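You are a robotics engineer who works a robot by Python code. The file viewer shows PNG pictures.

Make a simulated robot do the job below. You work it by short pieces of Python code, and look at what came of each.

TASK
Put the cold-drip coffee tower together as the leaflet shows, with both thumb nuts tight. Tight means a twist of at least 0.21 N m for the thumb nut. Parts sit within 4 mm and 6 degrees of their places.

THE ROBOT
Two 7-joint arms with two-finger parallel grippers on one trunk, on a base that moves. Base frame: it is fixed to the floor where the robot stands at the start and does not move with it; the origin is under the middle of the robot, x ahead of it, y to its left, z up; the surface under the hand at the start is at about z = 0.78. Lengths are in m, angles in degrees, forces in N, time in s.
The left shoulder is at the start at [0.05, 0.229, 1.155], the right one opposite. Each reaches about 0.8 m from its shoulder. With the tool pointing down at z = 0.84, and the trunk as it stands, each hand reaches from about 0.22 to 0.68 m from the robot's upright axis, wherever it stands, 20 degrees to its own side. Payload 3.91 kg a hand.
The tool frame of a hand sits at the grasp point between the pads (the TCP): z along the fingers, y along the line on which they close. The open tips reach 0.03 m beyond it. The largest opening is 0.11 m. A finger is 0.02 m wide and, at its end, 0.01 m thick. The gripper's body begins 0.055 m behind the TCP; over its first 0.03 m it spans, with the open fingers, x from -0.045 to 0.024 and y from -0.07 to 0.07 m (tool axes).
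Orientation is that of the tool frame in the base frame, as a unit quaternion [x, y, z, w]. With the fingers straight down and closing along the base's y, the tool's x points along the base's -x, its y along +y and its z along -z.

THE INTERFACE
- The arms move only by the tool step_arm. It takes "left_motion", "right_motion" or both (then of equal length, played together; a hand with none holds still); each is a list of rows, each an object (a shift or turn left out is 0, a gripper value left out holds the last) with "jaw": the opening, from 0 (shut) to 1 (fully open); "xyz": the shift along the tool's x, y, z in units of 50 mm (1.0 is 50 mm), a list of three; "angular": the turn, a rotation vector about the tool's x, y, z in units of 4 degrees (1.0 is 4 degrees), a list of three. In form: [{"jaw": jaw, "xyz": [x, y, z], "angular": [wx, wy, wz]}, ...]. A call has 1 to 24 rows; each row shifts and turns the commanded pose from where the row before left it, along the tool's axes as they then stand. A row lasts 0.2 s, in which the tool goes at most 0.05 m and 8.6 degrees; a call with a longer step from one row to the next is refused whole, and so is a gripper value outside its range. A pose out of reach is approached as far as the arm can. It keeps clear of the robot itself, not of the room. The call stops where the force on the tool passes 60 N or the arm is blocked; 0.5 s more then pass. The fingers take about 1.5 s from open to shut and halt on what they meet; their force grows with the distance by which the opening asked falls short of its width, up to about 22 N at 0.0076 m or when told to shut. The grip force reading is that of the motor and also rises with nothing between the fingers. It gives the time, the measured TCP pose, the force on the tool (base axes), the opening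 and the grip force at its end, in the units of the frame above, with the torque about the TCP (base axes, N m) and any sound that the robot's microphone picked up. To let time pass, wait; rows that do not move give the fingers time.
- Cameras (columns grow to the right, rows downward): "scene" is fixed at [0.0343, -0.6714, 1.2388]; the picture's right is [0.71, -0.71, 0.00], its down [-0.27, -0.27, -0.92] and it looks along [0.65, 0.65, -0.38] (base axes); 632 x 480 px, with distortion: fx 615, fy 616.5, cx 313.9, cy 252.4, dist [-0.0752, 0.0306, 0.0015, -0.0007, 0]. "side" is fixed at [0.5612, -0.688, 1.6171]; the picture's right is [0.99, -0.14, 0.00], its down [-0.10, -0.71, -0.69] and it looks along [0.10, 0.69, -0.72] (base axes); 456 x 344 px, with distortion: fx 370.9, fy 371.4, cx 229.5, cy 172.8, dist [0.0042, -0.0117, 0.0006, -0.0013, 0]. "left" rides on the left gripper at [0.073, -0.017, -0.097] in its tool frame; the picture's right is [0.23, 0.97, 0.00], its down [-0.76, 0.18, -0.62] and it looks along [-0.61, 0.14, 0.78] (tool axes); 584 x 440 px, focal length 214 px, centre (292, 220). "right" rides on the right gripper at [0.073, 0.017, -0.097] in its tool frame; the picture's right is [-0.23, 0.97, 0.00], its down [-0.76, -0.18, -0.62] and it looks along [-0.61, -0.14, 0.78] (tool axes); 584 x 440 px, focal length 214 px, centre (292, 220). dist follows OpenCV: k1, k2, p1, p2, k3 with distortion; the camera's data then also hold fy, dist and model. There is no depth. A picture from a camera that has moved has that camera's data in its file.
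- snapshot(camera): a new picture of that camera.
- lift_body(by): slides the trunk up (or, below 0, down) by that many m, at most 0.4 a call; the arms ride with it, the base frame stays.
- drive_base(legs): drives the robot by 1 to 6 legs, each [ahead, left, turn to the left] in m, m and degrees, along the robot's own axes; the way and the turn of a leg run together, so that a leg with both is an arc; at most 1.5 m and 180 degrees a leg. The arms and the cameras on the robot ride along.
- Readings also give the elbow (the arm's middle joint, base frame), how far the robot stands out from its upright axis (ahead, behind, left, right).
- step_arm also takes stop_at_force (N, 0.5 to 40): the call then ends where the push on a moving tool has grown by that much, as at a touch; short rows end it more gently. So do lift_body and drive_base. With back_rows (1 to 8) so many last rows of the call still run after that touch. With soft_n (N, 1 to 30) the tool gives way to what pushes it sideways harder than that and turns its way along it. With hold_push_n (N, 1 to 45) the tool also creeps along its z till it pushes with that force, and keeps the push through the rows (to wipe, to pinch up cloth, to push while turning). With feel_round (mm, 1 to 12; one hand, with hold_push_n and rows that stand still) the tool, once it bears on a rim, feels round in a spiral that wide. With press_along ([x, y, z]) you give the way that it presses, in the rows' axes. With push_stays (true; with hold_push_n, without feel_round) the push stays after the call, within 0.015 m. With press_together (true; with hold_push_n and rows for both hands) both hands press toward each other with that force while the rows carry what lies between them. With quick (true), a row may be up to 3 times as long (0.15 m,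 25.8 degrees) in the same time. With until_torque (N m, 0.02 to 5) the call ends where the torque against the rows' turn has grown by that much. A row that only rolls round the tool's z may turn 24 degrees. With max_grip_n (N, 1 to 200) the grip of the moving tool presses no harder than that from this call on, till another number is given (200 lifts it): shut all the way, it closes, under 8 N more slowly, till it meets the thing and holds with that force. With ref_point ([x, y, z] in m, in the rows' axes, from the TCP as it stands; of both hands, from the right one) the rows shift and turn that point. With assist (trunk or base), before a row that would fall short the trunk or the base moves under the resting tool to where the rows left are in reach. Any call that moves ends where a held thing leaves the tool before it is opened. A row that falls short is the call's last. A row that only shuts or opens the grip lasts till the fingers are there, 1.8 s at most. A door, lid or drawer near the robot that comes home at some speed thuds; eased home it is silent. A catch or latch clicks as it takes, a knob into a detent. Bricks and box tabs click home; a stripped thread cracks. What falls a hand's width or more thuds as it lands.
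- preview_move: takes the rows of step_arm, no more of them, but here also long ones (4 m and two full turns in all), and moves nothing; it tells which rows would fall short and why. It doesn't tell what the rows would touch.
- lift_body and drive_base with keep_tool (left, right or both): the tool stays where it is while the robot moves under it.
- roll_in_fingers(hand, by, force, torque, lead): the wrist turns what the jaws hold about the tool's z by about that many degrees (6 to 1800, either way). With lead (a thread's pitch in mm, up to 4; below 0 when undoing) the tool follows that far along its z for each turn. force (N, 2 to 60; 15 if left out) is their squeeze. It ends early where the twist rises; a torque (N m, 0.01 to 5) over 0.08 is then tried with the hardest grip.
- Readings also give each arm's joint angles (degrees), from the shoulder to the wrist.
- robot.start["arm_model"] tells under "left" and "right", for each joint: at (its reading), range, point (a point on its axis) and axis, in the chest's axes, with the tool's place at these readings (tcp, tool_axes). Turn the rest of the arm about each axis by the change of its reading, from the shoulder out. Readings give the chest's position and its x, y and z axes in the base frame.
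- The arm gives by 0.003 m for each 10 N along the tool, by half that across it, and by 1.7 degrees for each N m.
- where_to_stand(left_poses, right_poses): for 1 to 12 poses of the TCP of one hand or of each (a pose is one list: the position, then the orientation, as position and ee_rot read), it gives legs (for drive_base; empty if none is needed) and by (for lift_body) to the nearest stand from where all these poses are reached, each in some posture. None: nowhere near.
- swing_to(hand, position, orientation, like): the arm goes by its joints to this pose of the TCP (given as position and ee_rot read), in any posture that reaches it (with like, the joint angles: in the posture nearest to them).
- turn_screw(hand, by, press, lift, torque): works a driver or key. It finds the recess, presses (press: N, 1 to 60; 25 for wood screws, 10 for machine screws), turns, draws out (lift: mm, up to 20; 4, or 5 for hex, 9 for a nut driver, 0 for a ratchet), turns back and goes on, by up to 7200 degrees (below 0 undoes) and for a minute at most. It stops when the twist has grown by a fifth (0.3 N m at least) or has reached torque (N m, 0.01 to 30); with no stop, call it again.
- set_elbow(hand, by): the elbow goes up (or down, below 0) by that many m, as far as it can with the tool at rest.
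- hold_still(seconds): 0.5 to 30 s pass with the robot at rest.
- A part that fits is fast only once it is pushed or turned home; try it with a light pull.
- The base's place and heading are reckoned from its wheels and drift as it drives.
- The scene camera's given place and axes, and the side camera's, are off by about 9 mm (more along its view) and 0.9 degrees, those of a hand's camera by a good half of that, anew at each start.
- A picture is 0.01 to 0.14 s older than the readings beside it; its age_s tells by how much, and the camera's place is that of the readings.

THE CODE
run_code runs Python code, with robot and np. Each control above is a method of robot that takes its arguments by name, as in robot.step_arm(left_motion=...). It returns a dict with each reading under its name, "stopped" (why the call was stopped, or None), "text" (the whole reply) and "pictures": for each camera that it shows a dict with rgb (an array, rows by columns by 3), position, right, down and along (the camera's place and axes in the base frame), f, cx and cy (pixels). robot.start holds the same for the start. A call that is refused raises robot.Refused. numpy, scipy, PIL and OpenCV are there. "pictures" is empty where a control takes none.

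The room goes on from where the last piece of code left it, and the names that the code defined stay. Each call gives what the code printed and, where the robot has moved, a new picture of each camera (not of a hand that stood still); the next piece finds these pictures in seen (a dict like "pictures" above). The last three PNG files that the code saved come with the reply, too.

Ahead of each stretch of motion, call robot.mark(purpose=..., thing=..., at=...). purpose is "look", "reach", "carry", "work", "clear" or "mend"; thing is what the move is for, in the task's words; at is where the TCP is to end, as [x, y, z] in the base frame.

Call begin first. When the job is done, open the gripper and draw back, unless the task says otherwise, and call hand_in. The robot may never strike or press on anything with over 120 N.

Request:
begin()

```text
The code runs in /workdir/runs/start0.
time_s: 0.0
left_position: [0.4042, 0.2117, 1.1363]
left_ee_rot: [0.0, 1.0, 0.0, -0.001]
left_force: [0.5, 0.3, -0.1]
left_ft_torque: [-0.02, 0.03, -0.01]
left_gripper_width: 0.11
left_gripper_force: 0.0
left_joint angles: [110.3, 50.0, -83.0, 107.4, 110.1, -107.1, 61.3]
left_elbow: [0.2495, 0.4548, 1.2342]
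right_position: [0.4094, -0.0826, 1.1179]
right_ee_rot: [0.001, 1.0, 0.0, 0.001]
right_force: [0.1, -0.9, -1.1]
right_ft_torque: [0.01, -0.04, 0.0]
right_gripper_width: 0.1099
right_gripper_force: 0.0
right_joint angles: [97.1, 26.9, -70.2, 101.8, -78.4, 111.0, -101.8]
right_elbow: [0.3305, -0.3511, 1.1944]
trunk travel left (down, up): [-0.375, 0.128]
robot x, y, heading: [0.0009, -0.0013, 0.2]
stands out: [0.453, 0.295, 0.518, 0.417]
chest position: [-0.0001, -0.0004, 1.1551]
chest axes: [[1.0, 0.0, 0.0], [0.0, 1.0, 0.0], [0.0, 0.0, 1.0]]
at 0 s; pictures: scene, right, left, side
```

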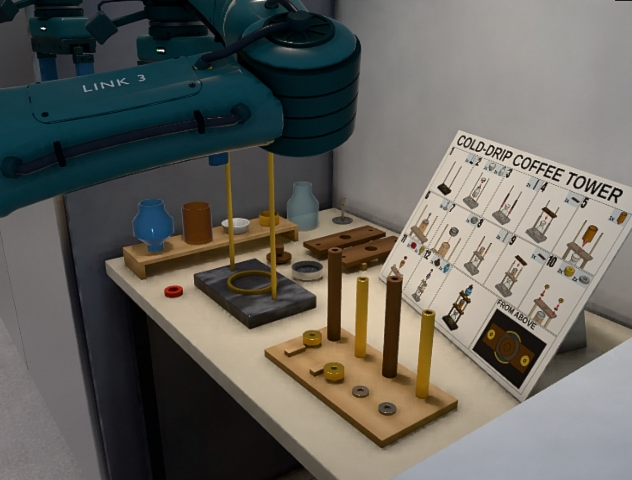

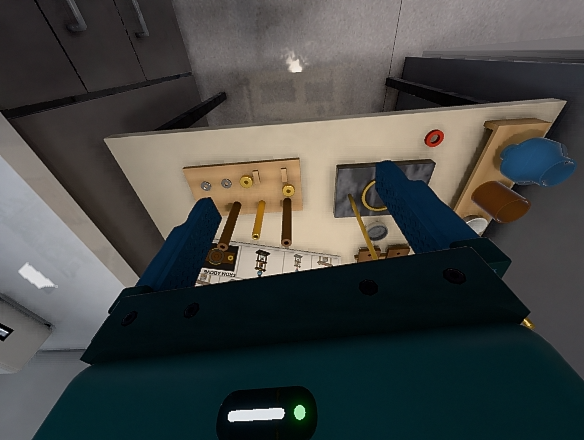

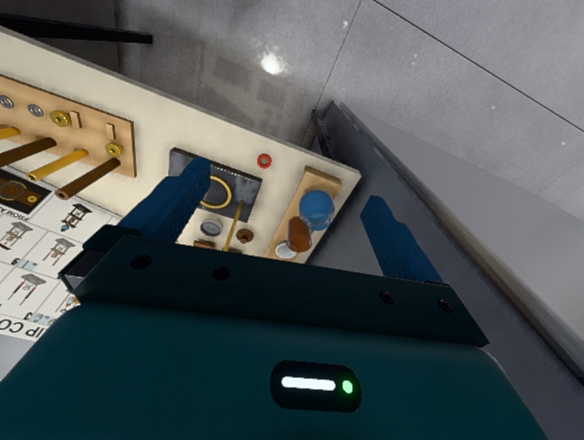

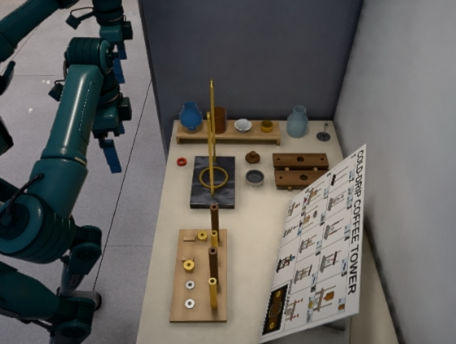

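```python
import numpy as np, cv2, json
from PIL import Image
st=robot.start
print(st.keys())
for k,v in st['pictures'].items():
    print(k,{a:(b if a!='rgb' else b.shape) for a,b in v.items()})
print(json.dumps(st['arm_model'],default=str))
def crop(img,box,s,name):
    x0,y0,x1,y1=box
    im=cv2.resize(img[y0:y1,x0:x1],None,fx=s,fy=s,interpolation=cv2.INTER_CUBIC)
    Image.fromarray(im).save(name)
crop(st['pictures']['scene']['rgb'],(380,120,632,410),4,'a.png')
crop(st['pictures']['scene']['rgb'],(100,140,420,340),4,'b.png')
crop(st['pictures']['side']['rgb'],(150,70,380,344),4,'c.png')
```

```text
dict_keys(['stopped', 'text', 'time_s', 'left_position', 'left_ee_rot', 'left_force', 'left_ft_torque', 'left_gripper_width', 'left_gripper_force', 'left_joint angles', 'left_elbow', 'right_position', 'right_ee_rot', 'right_force', 'right_ft_torque', 'right_gripper_width', 'right_gripper_force', 'right_joint angles', 'right_elbow', 'trunk travel left (down, up)', 'robot x, y, heading', 'stands out', 'chest position', 'chest axes', 'pictures', 'arm_model'])
scene {'position': array([ 0.0343, -0.6714,  1.2388]), 'right': array([ 0.7068, -0.7074,  0.    ]), 'down': array([-0.2722, -0.272 , -0.923 ]), 'along': array([ 0.6529,  0.6524, -0.3848]), 'f': 615.0, 'cx': 313.9, 'cy': 252.4, 'fy': 616.5, 'dist': array([-0.0752,  0.0306,  0.0015, -0.0007,  0.    ]), 'model': 'radial', 'age_s': 0.069, 'rgb': (480, 632, 3)}
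right {'position': array([ 0.3352, -0.067 ,  1.2152]), 'right': array([ 2.280e-01,  9.737e-01, -5.000e-04]), 'down': array([ 0.7615, -0.178 ,  0.6231]), 'along': array([ 0.6066, -0.1424, -0.7821]), 'f': 213.9, 'cx': 292.0, 'cy': 220.0, 'age_s': 0.091, 'rgb': (440, 584, 3)}
left {'position': array([0.3305, 0.1955, 1.233 ]), 'right': array([-2.263e-01,  9.740e-01, -1.000e-04]), 'down': array([0.7624, 0.1773, 0.6224]), 'along': array([ 0.6063,  0.1407, -0.7827]), 'f': 213.9, 'cx': 292.0, 'cy': 220.0, 'age_s': 0.082, 'rgb': (440, 584, 3)}
side {'position': array([ 0.5612, -0.688 ,  1.6171]), 'right': array([ 0.9903, -0.139 ,  0.    ]), 'down': array([-0.1002, -0.7141, -0.6928]), 'along': array([ 0.0963,  0.6861, -0.7211]), 'f': 370.9, 'cx': 229.5, 'cy': 172.8, 'fy': 371.4, 'dist': array([ 0.0042, -0.0117,  0.0006, -0.0013,  0.    ]), 'model': 'radial', 'age_s': 0.075, 'rgb': (344, 456, 3)}
{"left": {"at": [110.34, 49.99, -83.01, 107.41, 110.05, -107.11, 61.32], "range": [[-66.0, 170.0], [-23.0, 147.0], [-147.0, 147.0], [2.0, 144.0], [-164.0, 164.0], [-115.0, 115.0], [-172.0, 172.0]], "point": [[0.05, 0.1646, 0.0], [0.05, 0.229, 0.0], [0.1061, 0.3002, 0.0208], [0.2503, 0.4537, 0.0768], [0.3099, 0.384, 0.1116], [0.4036, 0.2131, 0.1716], [0.4036, 0.213, 0.1166]], "axis": [[0.0, -1.0, 0.0], [-0.3476, 0.0, 0.9376], [-0.6028, -0.766, -0.2235], [0.4324, -0.0782, -0.8983], [-0.4595, 0.8381, -0.2941], [-0.8771, -0.4804, 0.0014], [0.0012, 0.0006, 1.0]], "slides": [false, false, false, false, false, false, false], "tcp": [0.4034, 0.2129, -0.0184], "tool_axes": [[-1.0, -0.0005, 0.0012], [-0.0005, 1.0, -0.0006], [-0.0012, -0.0006, -1.0]]}, "right": {"at": [97.08, 26.87, -70.16, 101.83, -78.41, 111.0, -101.76], "range": [[-66.0, 170.0], [-23.0, 147.0], [-147.0, 147.0], [2.0, 144.0], [-164.0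, 164.0], [-115.0, 115.0], [-172.0, 172.0]], "point": [[0.05, -0.1646, 0.0], [0.05, -0.229, 0.0], [0.1323, -0.271, 0.0102], [0.332, -0.3523, 0.0419], [0.3692, -0.27, 0.08], [0.4081, -0.0835, 0.1531], [0.4081, -0.0835, 0.0981]], "axis": [[0.0, -1.0, 0.0], [0.1233, 0.0, -0.9924], [0.8853, -0.4519, 0.11], [-0.2682, -0.3027, 0.9146], [0.1905, 0.9139, 0.3584], [-0.979, 0.204, 0.0001], [-0.0001, 0.0001, -1.0]], "slides": [false, false, false, false, false, false, false], "tcp": [0.4081, -0.0835, -0.0369], "tool_axes": [[-1.0, 0.0002, 0.0001], [0.0002, 1.0, 0.0001], [-0.0001, 0.0001, -1.0]]}}
at 0 s; pictures: a.png, b.png, c.png
```

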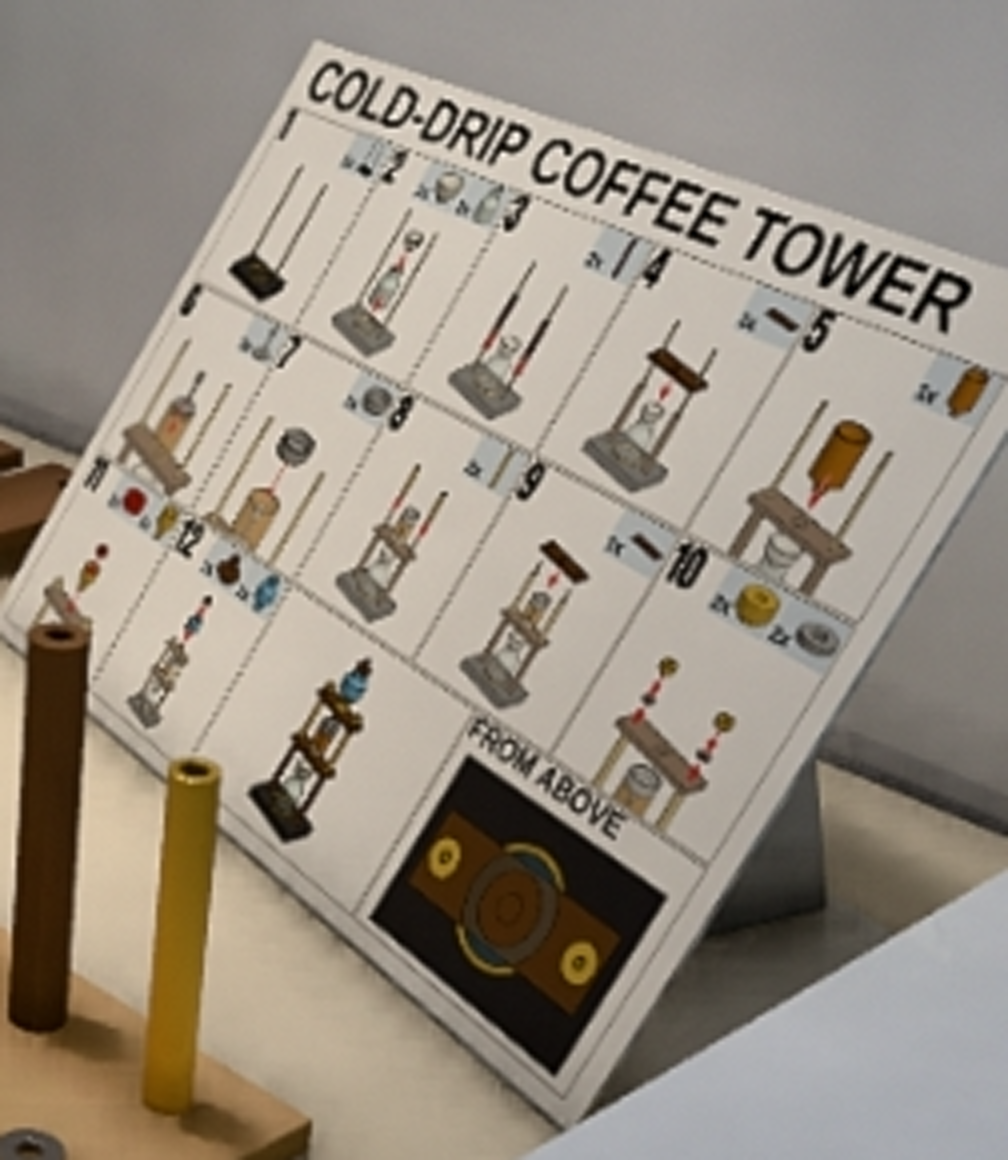

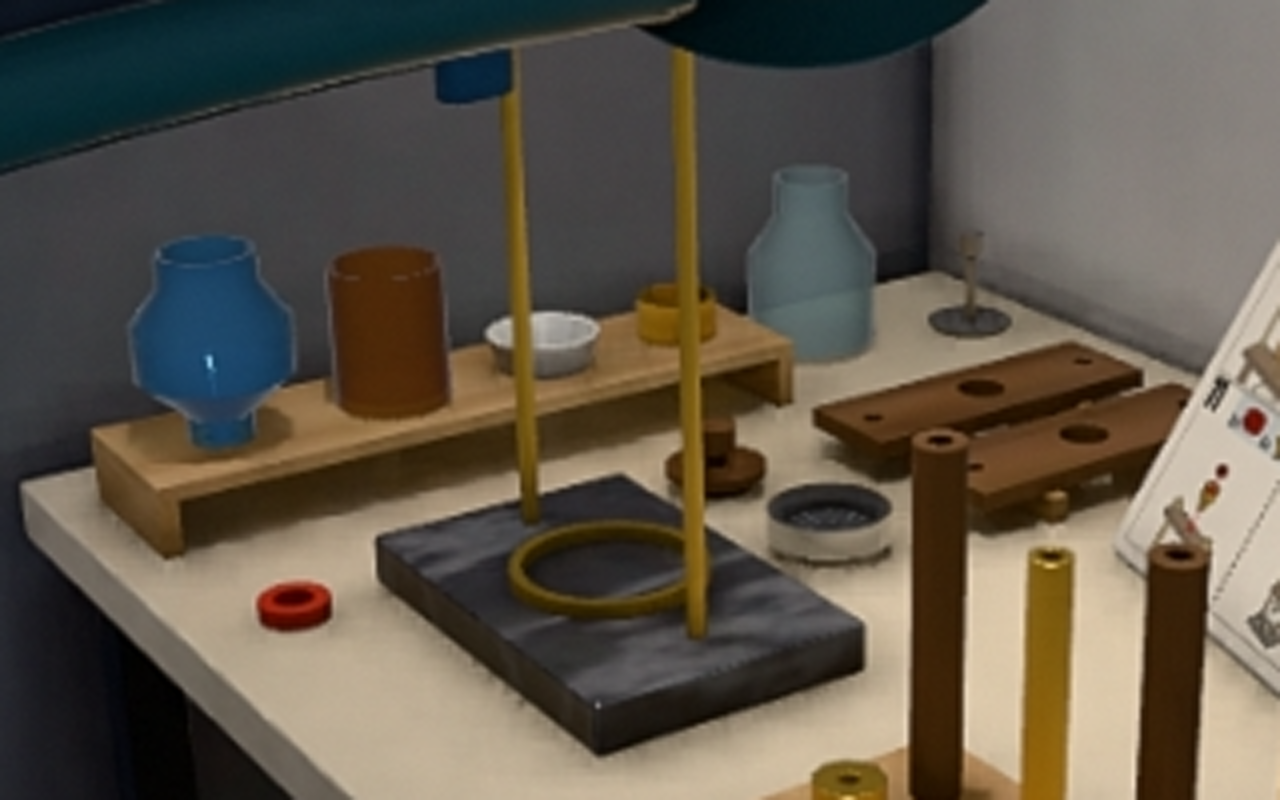

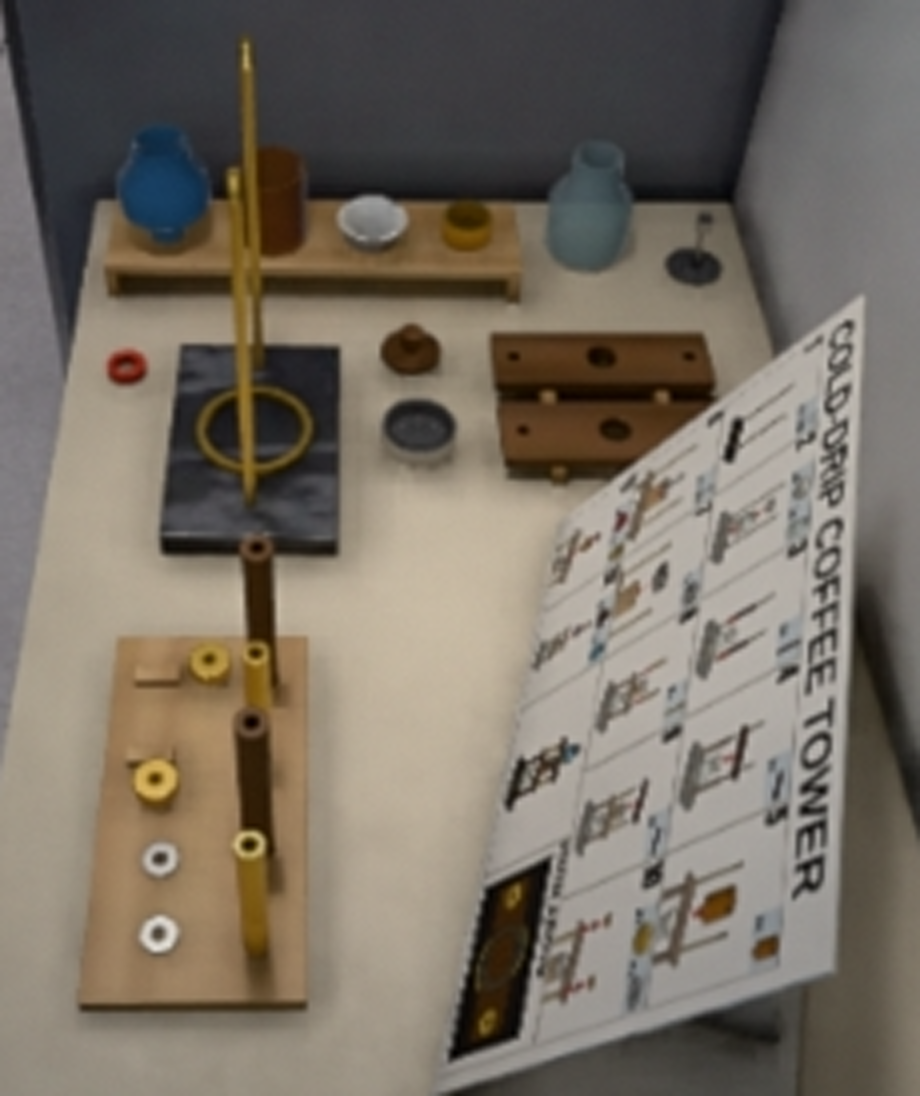

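```python
def snap(cam,n=1):
    ims=[];p=None
    for i in range(n):
        r=robot.snapshot(camera=cam)
        p=r['pictures'][cam]; ims.append(p['rgb'].astype(np.float32))
    p=dict(p); p['rgb']=np.clip(np.mean(ims,0)+.5,0,255).astype(np.uint8); p['f32']=np.mean(ims,0)
    return p
S0=snap('scene',10); D0=snap('side',10); R0=snap('right',6); L0=snap('left',6)
print(np.abs(S0['f32']-st['pictures']['scene']['rgb']).mean())
src=np.float32([[459,130],[655,195],[523,402],[379,275]])
# panel corners: top-left, top right (off image, guessed), bottom right, bottom left
W,H=1500,1100
M=cv2.getPerspectiveTransform(src,np.float32([[0,0],[W,0],[W,H],[0,H]]))
im=cv2.warpPerspective(S0['f32'],M,(W,H),flags=cv2.INTER_LANCZOS4)
im=np.clip((im+1.0*(im-cv2.GaussianBlur(im,(0,0),5)))*1.2,0,255).astype(np.uint8)
Image.fromarray(im).save('a.png')
crop(S0['rgb'],(380,130,520,330),7,'b.png')
crop(S0['rgb'],(470,160,632,400),6,'c.png')
```

```text
0.63993335
at 0 s; pictures: a.png, b.png, c.png
```

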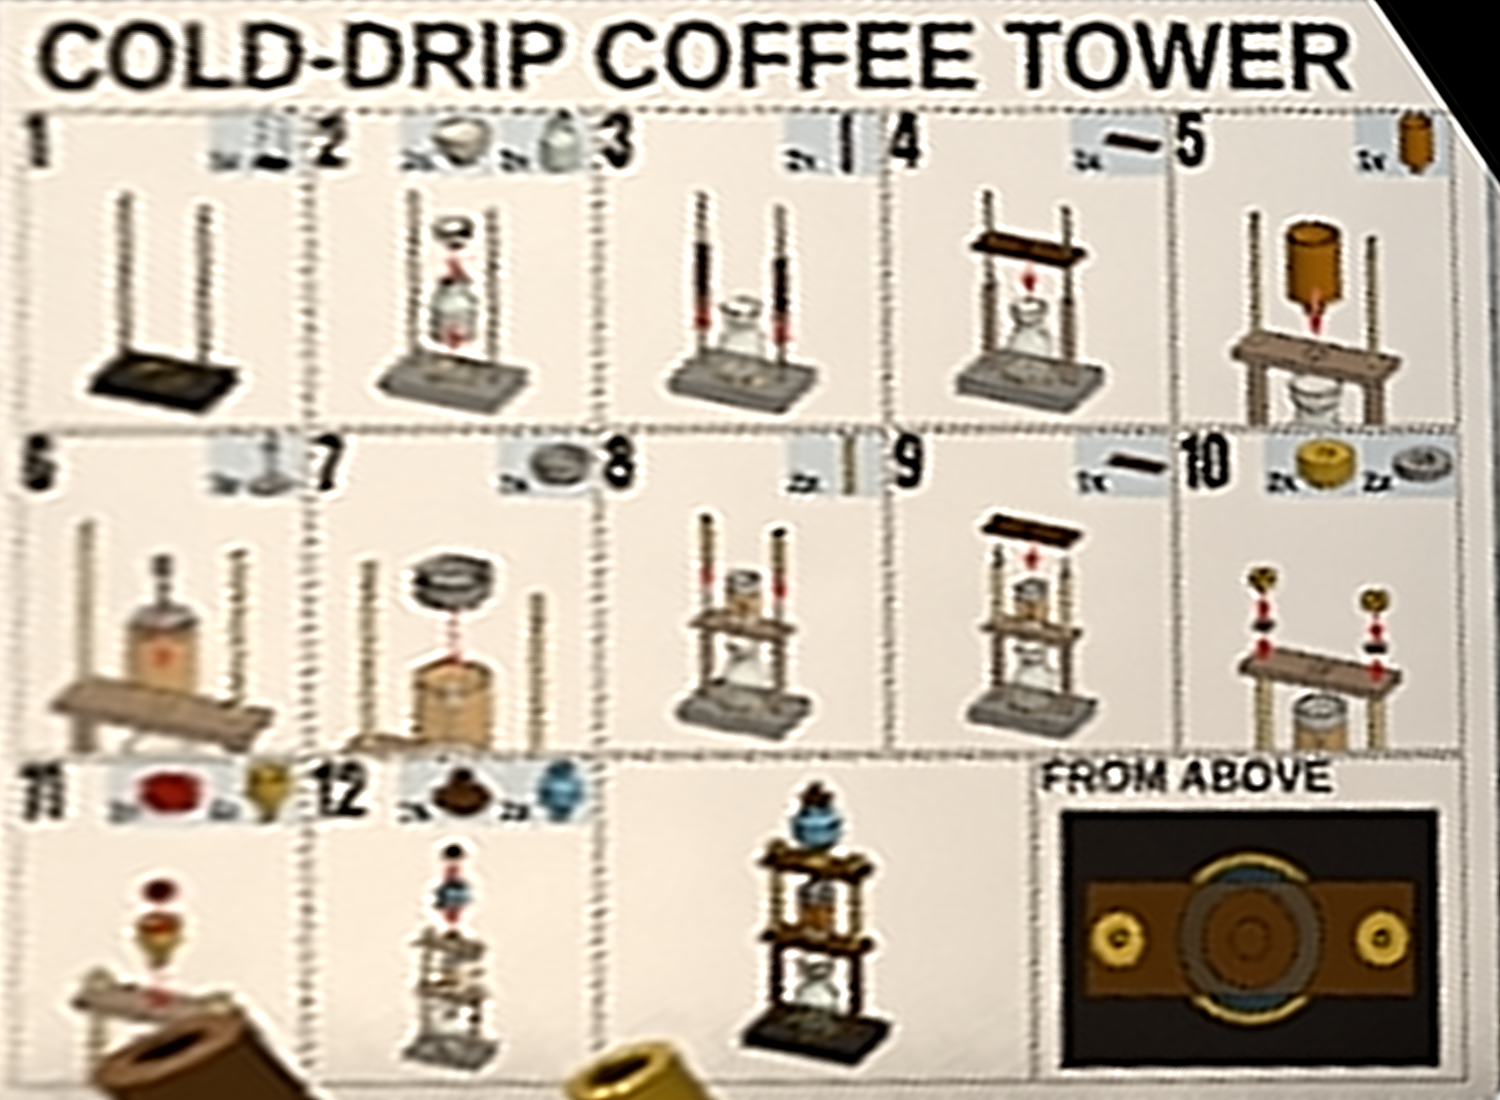

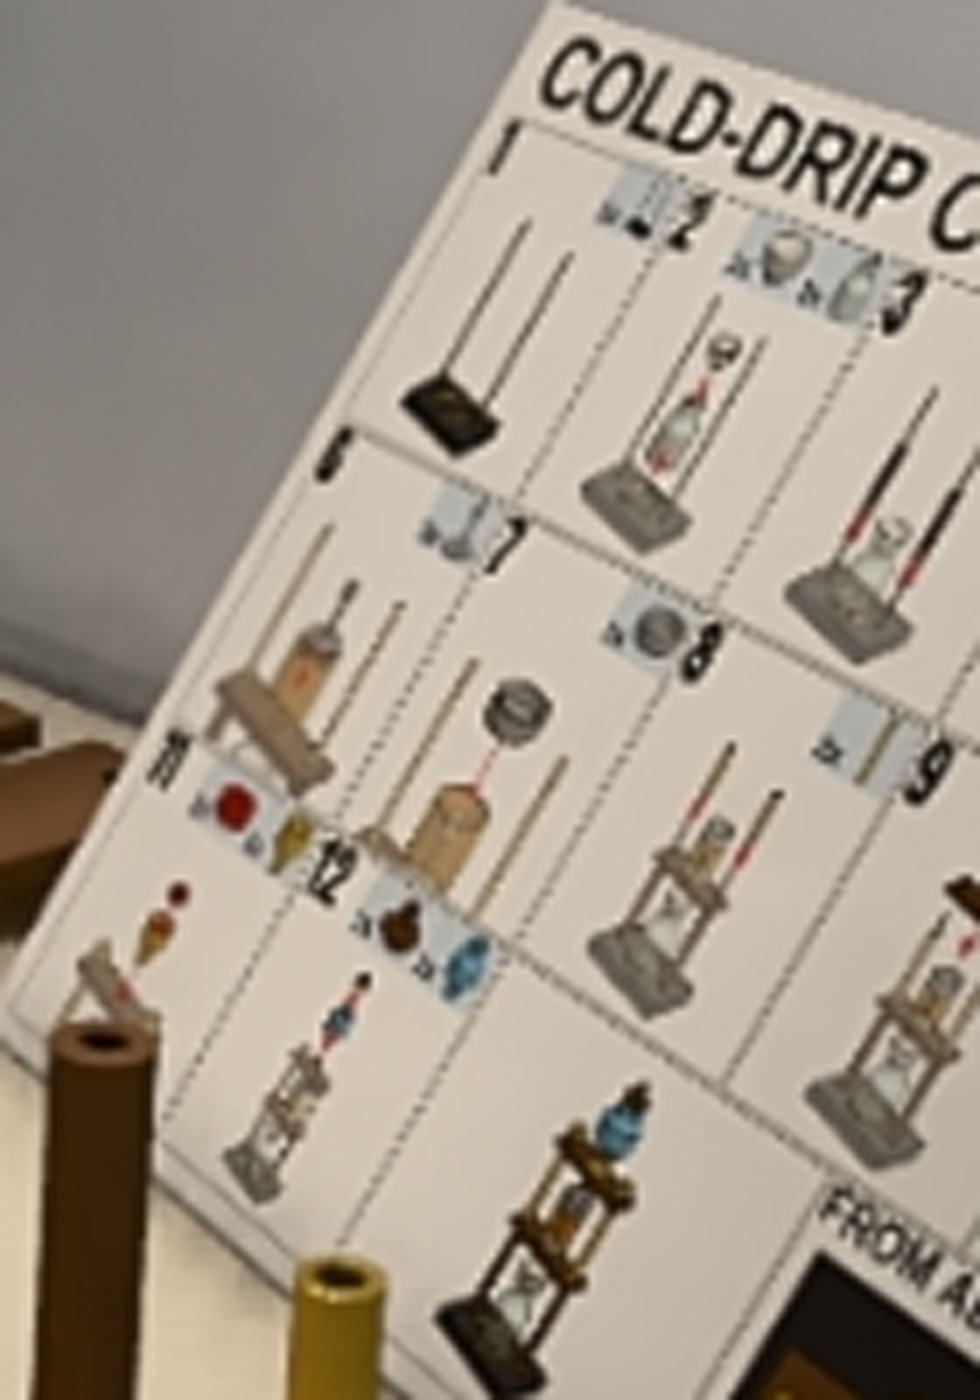

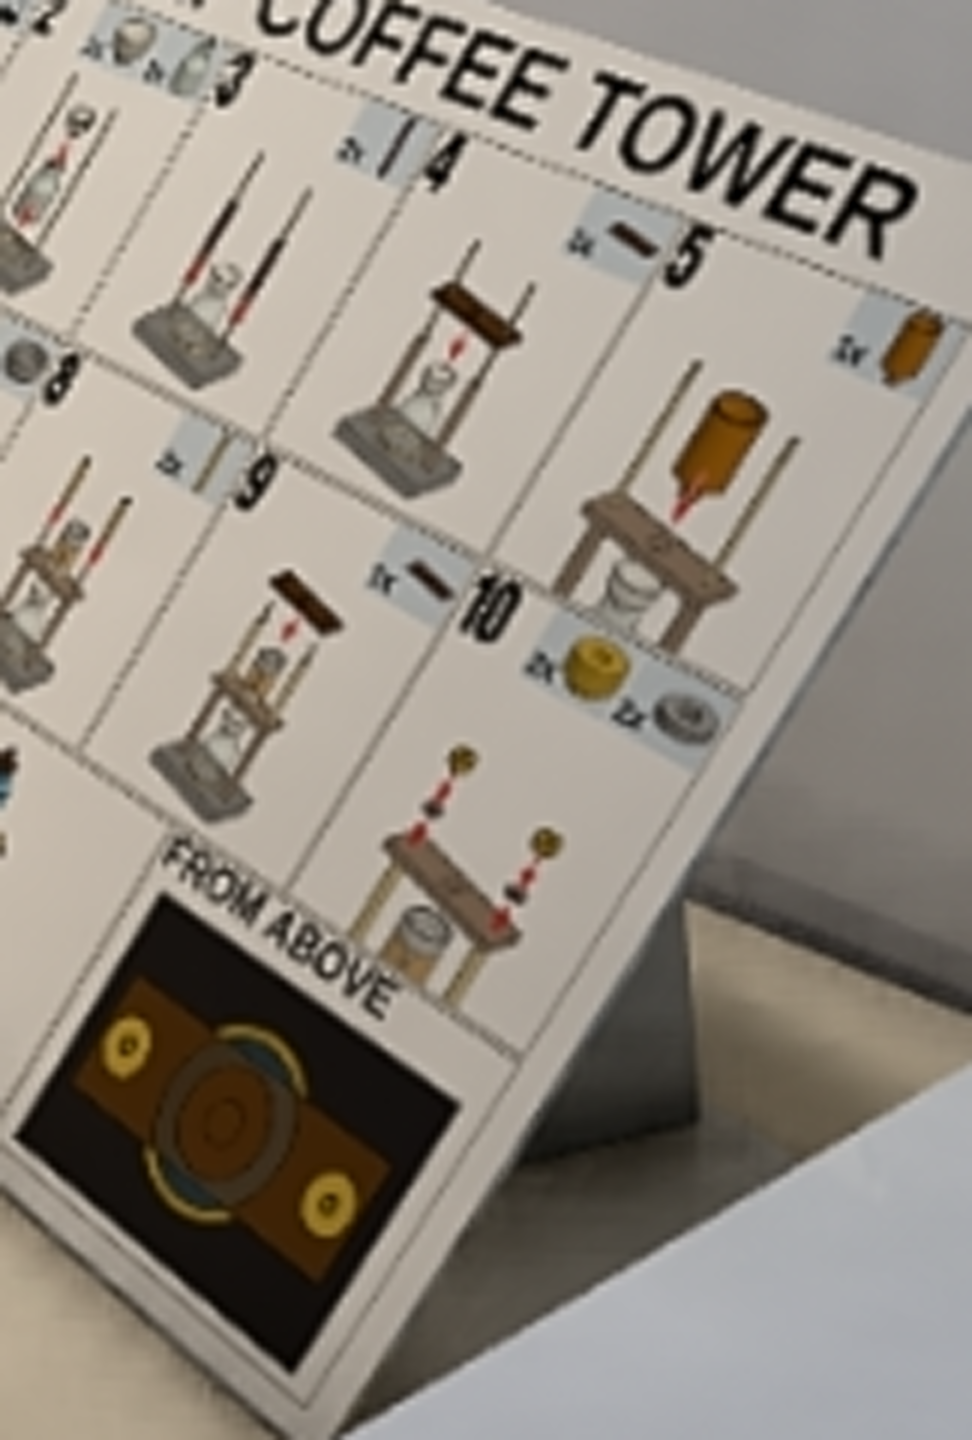

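```python
from scipy.spatial.transform import Rotation as Rot
from scipy.optimize import least_squares
np.set_printoptions(precision=4,suppress=True,linewidth=160)
def gcrop(p,box,s,name=None,gain=1.0,step=10,pts=None,gamma=1.0,lines=None):
    img=p['f32'] if 'f32' in p else p['rgb'].astype(np.float32)
    x0,y0,x1,y1=box
    M=np.float32([[s,0,(-x0+.5)*s-.5],[0,s,(-y0+.5)*s-.5]])
    im=cv2.warpAffine(img,M,(int((x1-x0)*s),int((y1-y0)*s)),flags=cv2.INTER_CUBIC)
    im=np.clip(255*(np.clip(im*gain,0,None)/255)**gamma,0,255).astype(np.uint8).copy()
    T=lambda u,v:(int(round((u-x0+.5)*s-.5)),int(round((v-y0+.5)*s-.5)))
    if step:
        for u in range(-(-x0//step)*step,x1,step):
            X=T(u,0)[0]; cv2.line(im,(X,0),(X,8),(0,255,0),1); cv2.putText(im,str(u),(X-12,20),0,0.38,(0,255,0),1)
            for v in range(-(-y0//step)*step,y1,step):
                cv2.circle(im,T(u,v),1,(0,255,0),-1)
        for v in range(-(-y0//step)*step,y1,step):
            Y=T(0,v)[1]; cv2.line(im,(0,Y),(8,Y),(0,255,0),1); cv2.putText(im,str(v),(10,Y+4),0,0.38,(0,255,0),1)
    if pts is not None:
        for q in pts: cv2.circle(im,T(*q),1,(255,0,255),-1)
    if lines is not None:
        for L in lines: cv2.polylines(im,[np.int32([T(*q) for q in L])],False,(255,0,255),1)
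    if name: Image.fromarray(im).save(name)
    return im
gcrop(S0,(100,150,270,310),7,'a.png',gamma=.8)
gcrop(S0,(230,150,410,330),7,'b.png',gamma=.8)
gcrop(S0,(255,240,465,455),6,'c.png',gamma=.8)
```

```text
at 0 s; pictures: a.png, b.png, c.png
```

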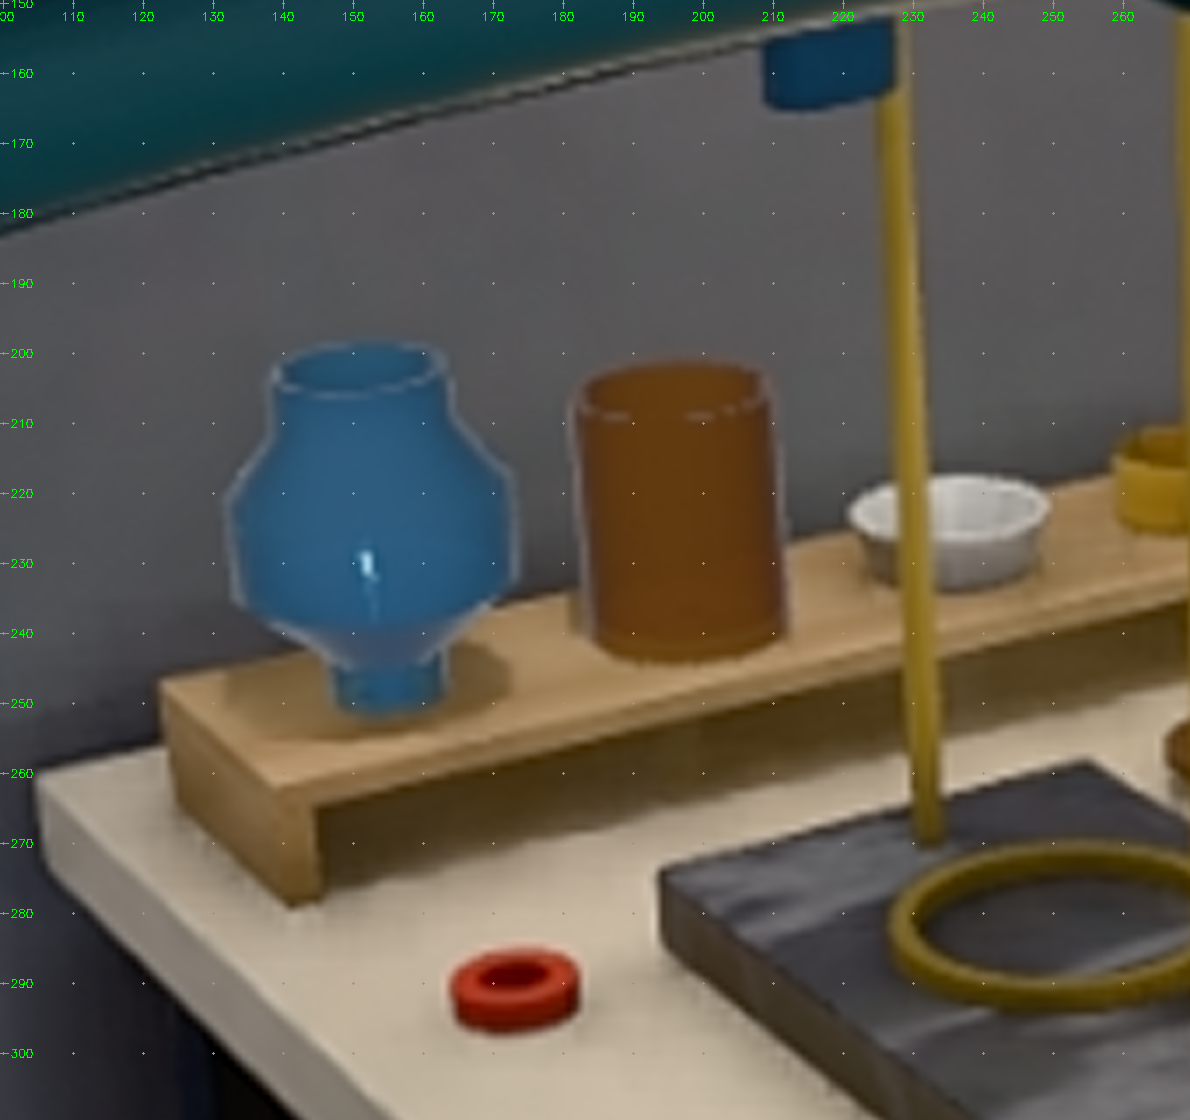

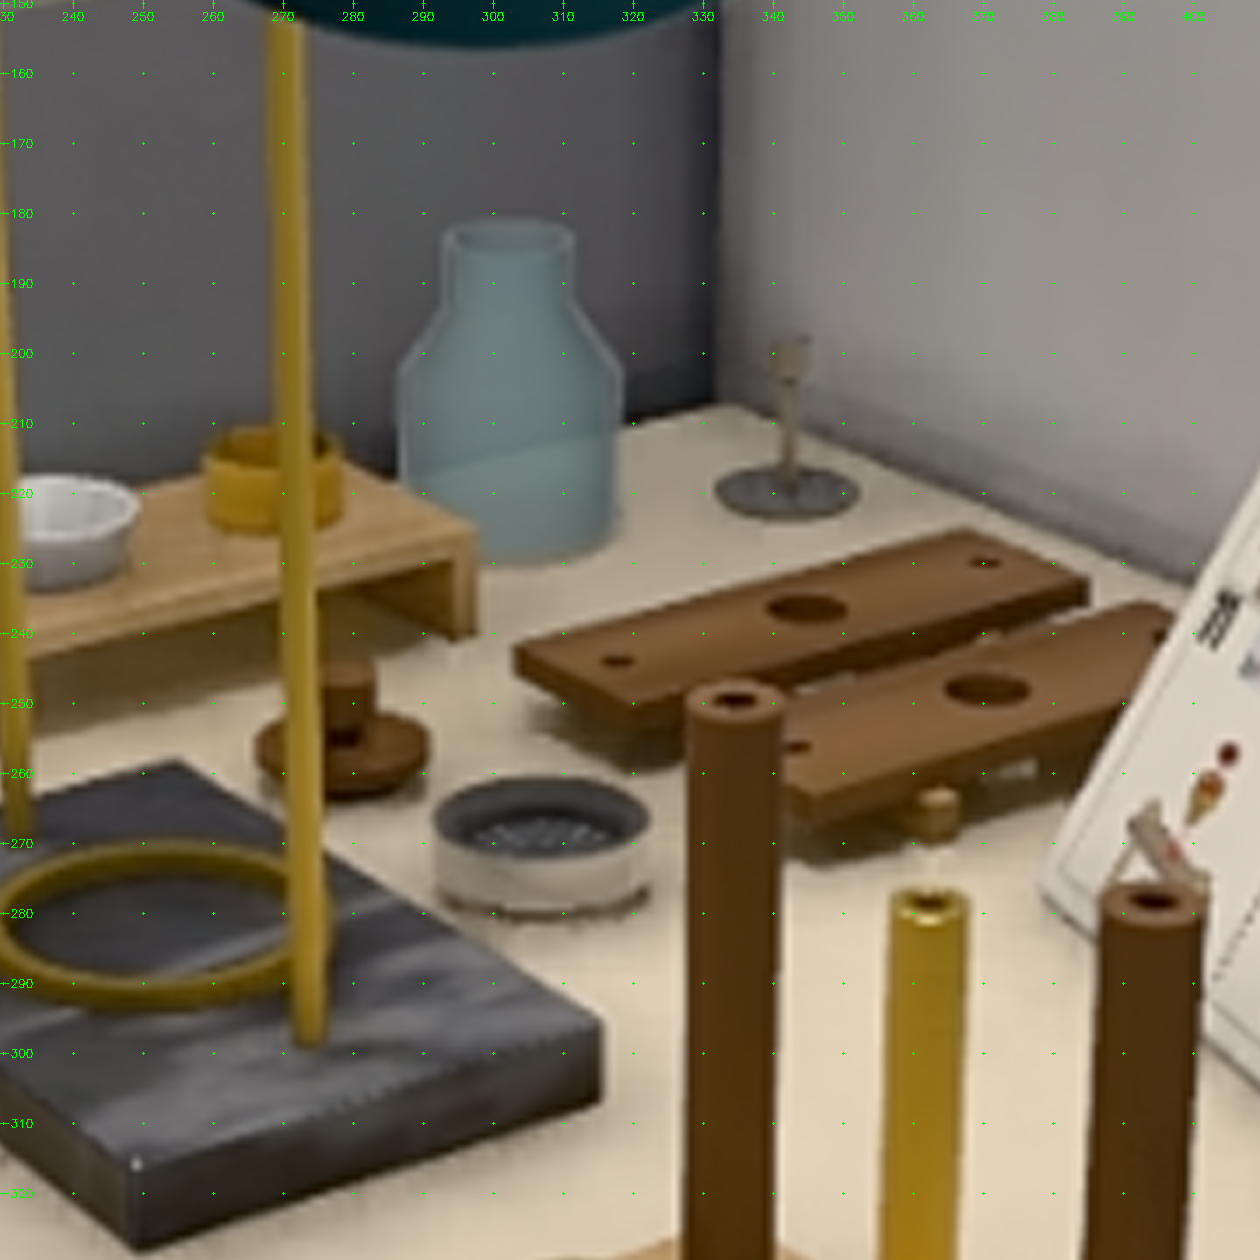

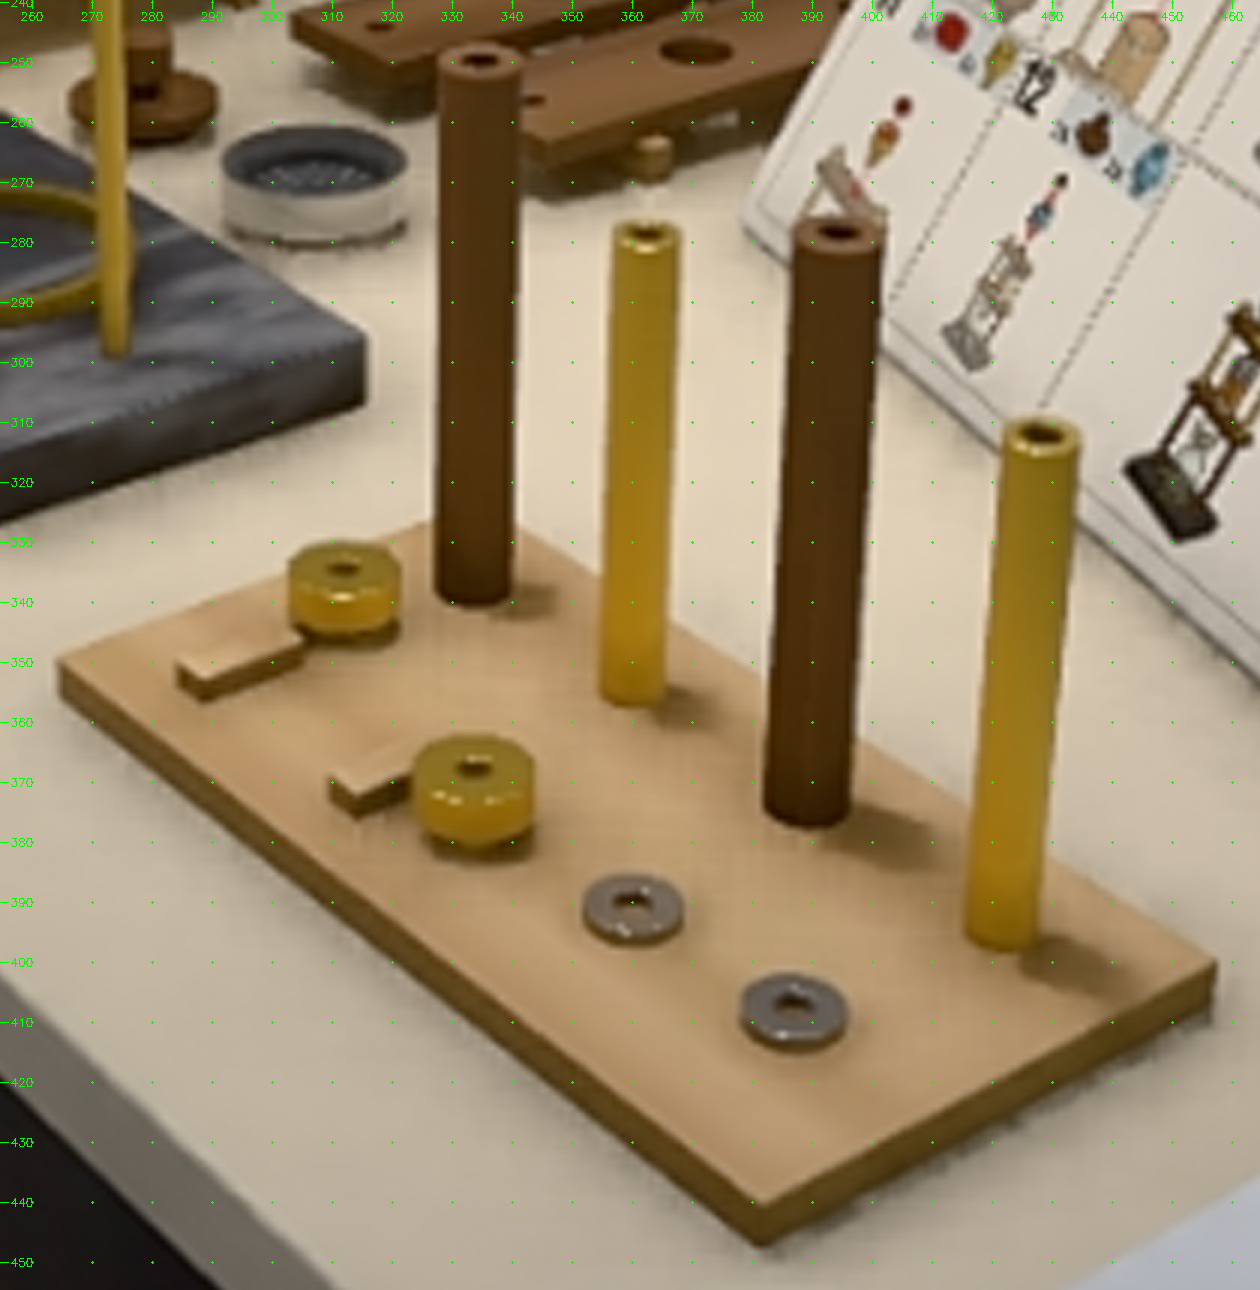

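```python
gcrop(D0,(165,70,345,215),7,'a.png',gamma=.8)
gcrop(D0,(160,190,280,344),8,'b.png',gamma=.8)
gcrop(R0,(170,140,320,280),8,'c.png',gamma=.8)
```

```text
at 0 s; pictures: a.png, b.png, c.png
```

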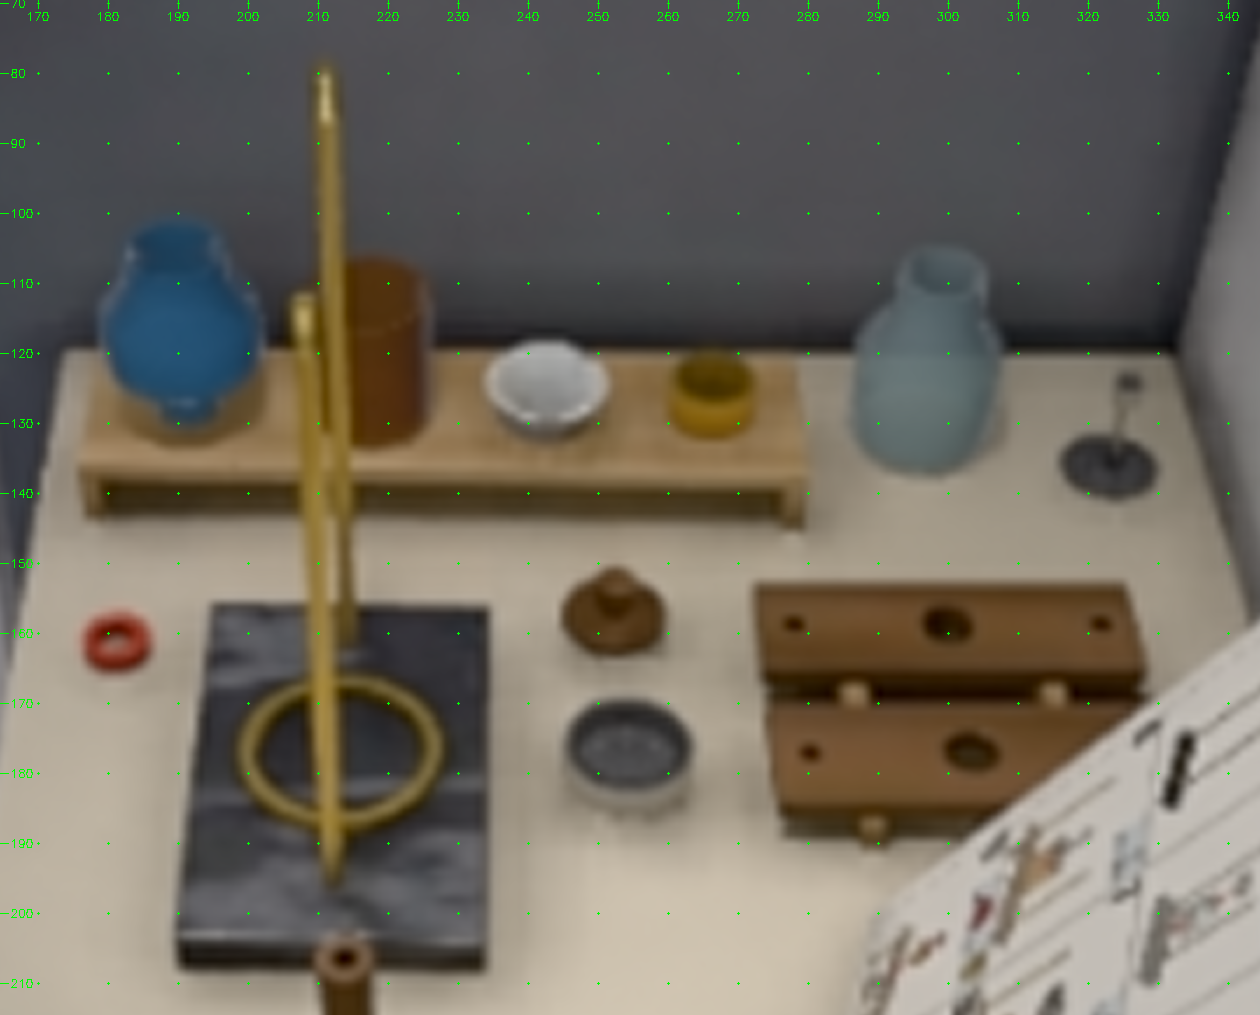

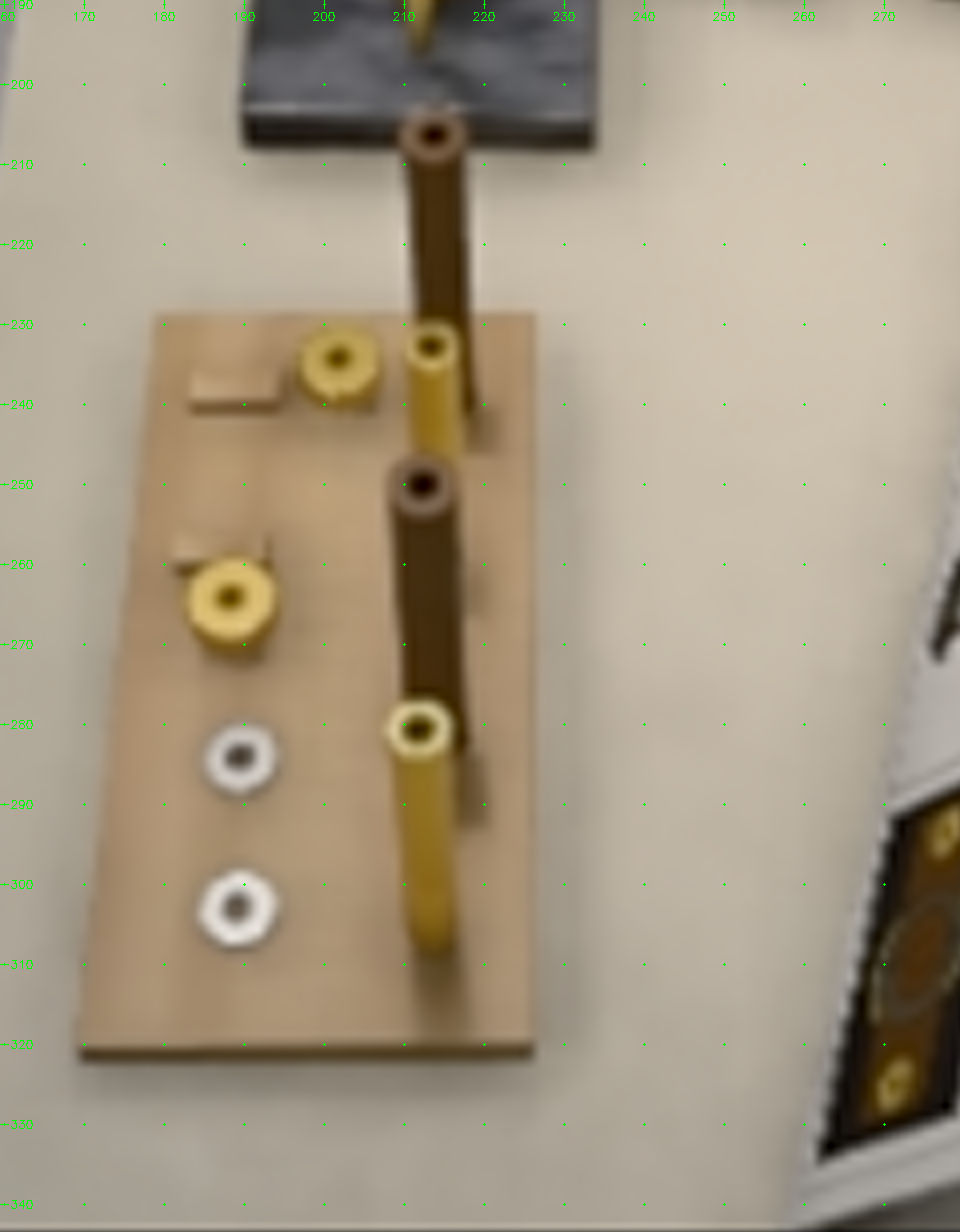

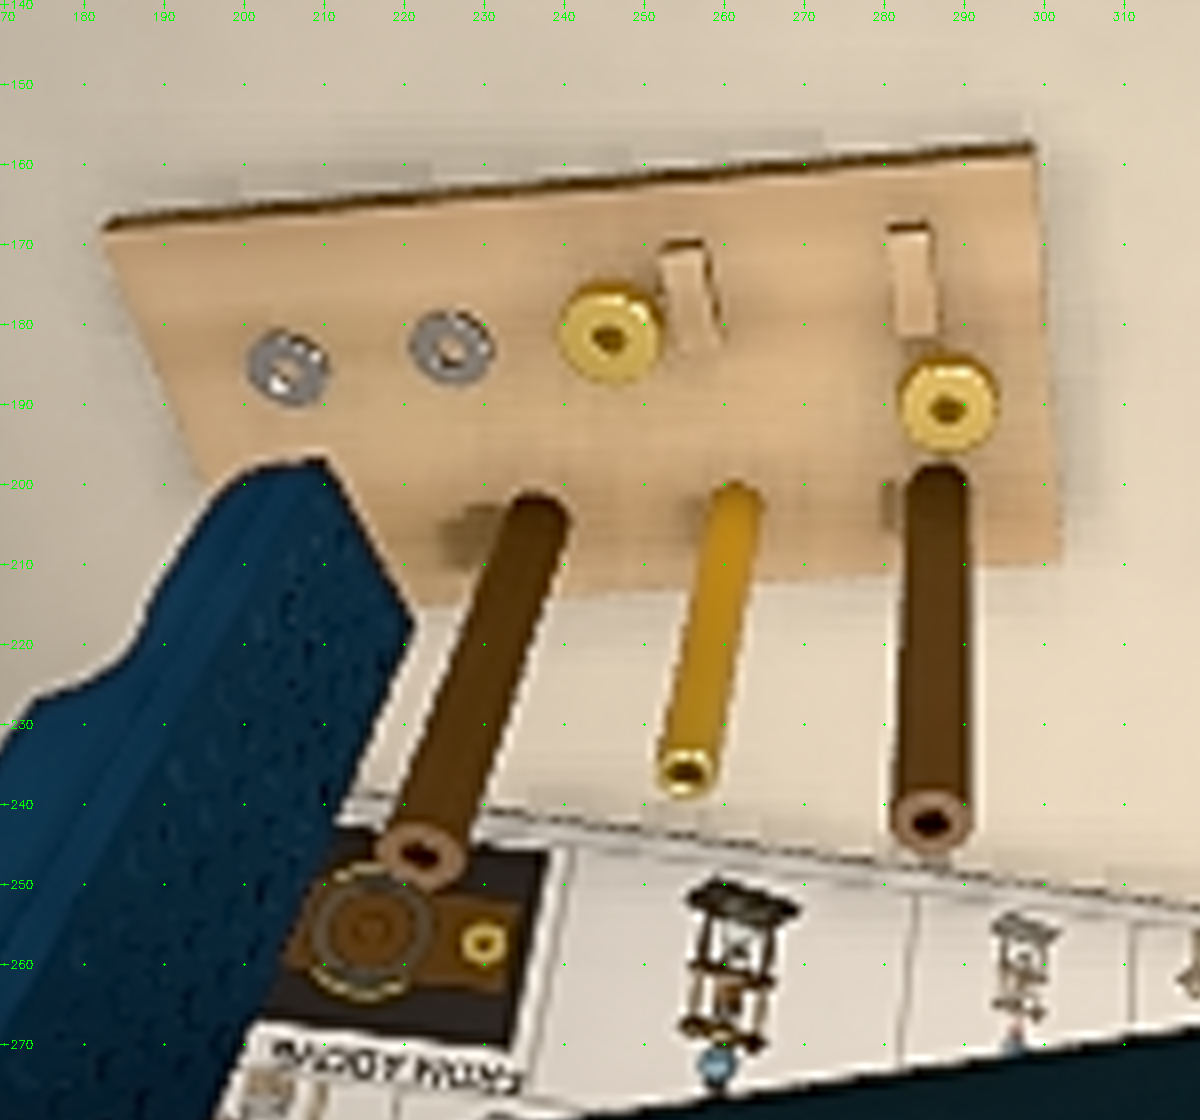

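```python
gcrop(R0,(325,90,584,275),5,'a.png',gamma=.8)
gcrop(L0,(155,130,395,275),6,'b.png',gamma=.8)
gcrop(L0,(0,60,160,240),7,'c.png',gamma=.8)
```

```text
at 0 s; pictures: a.png, b.png, c.png
```

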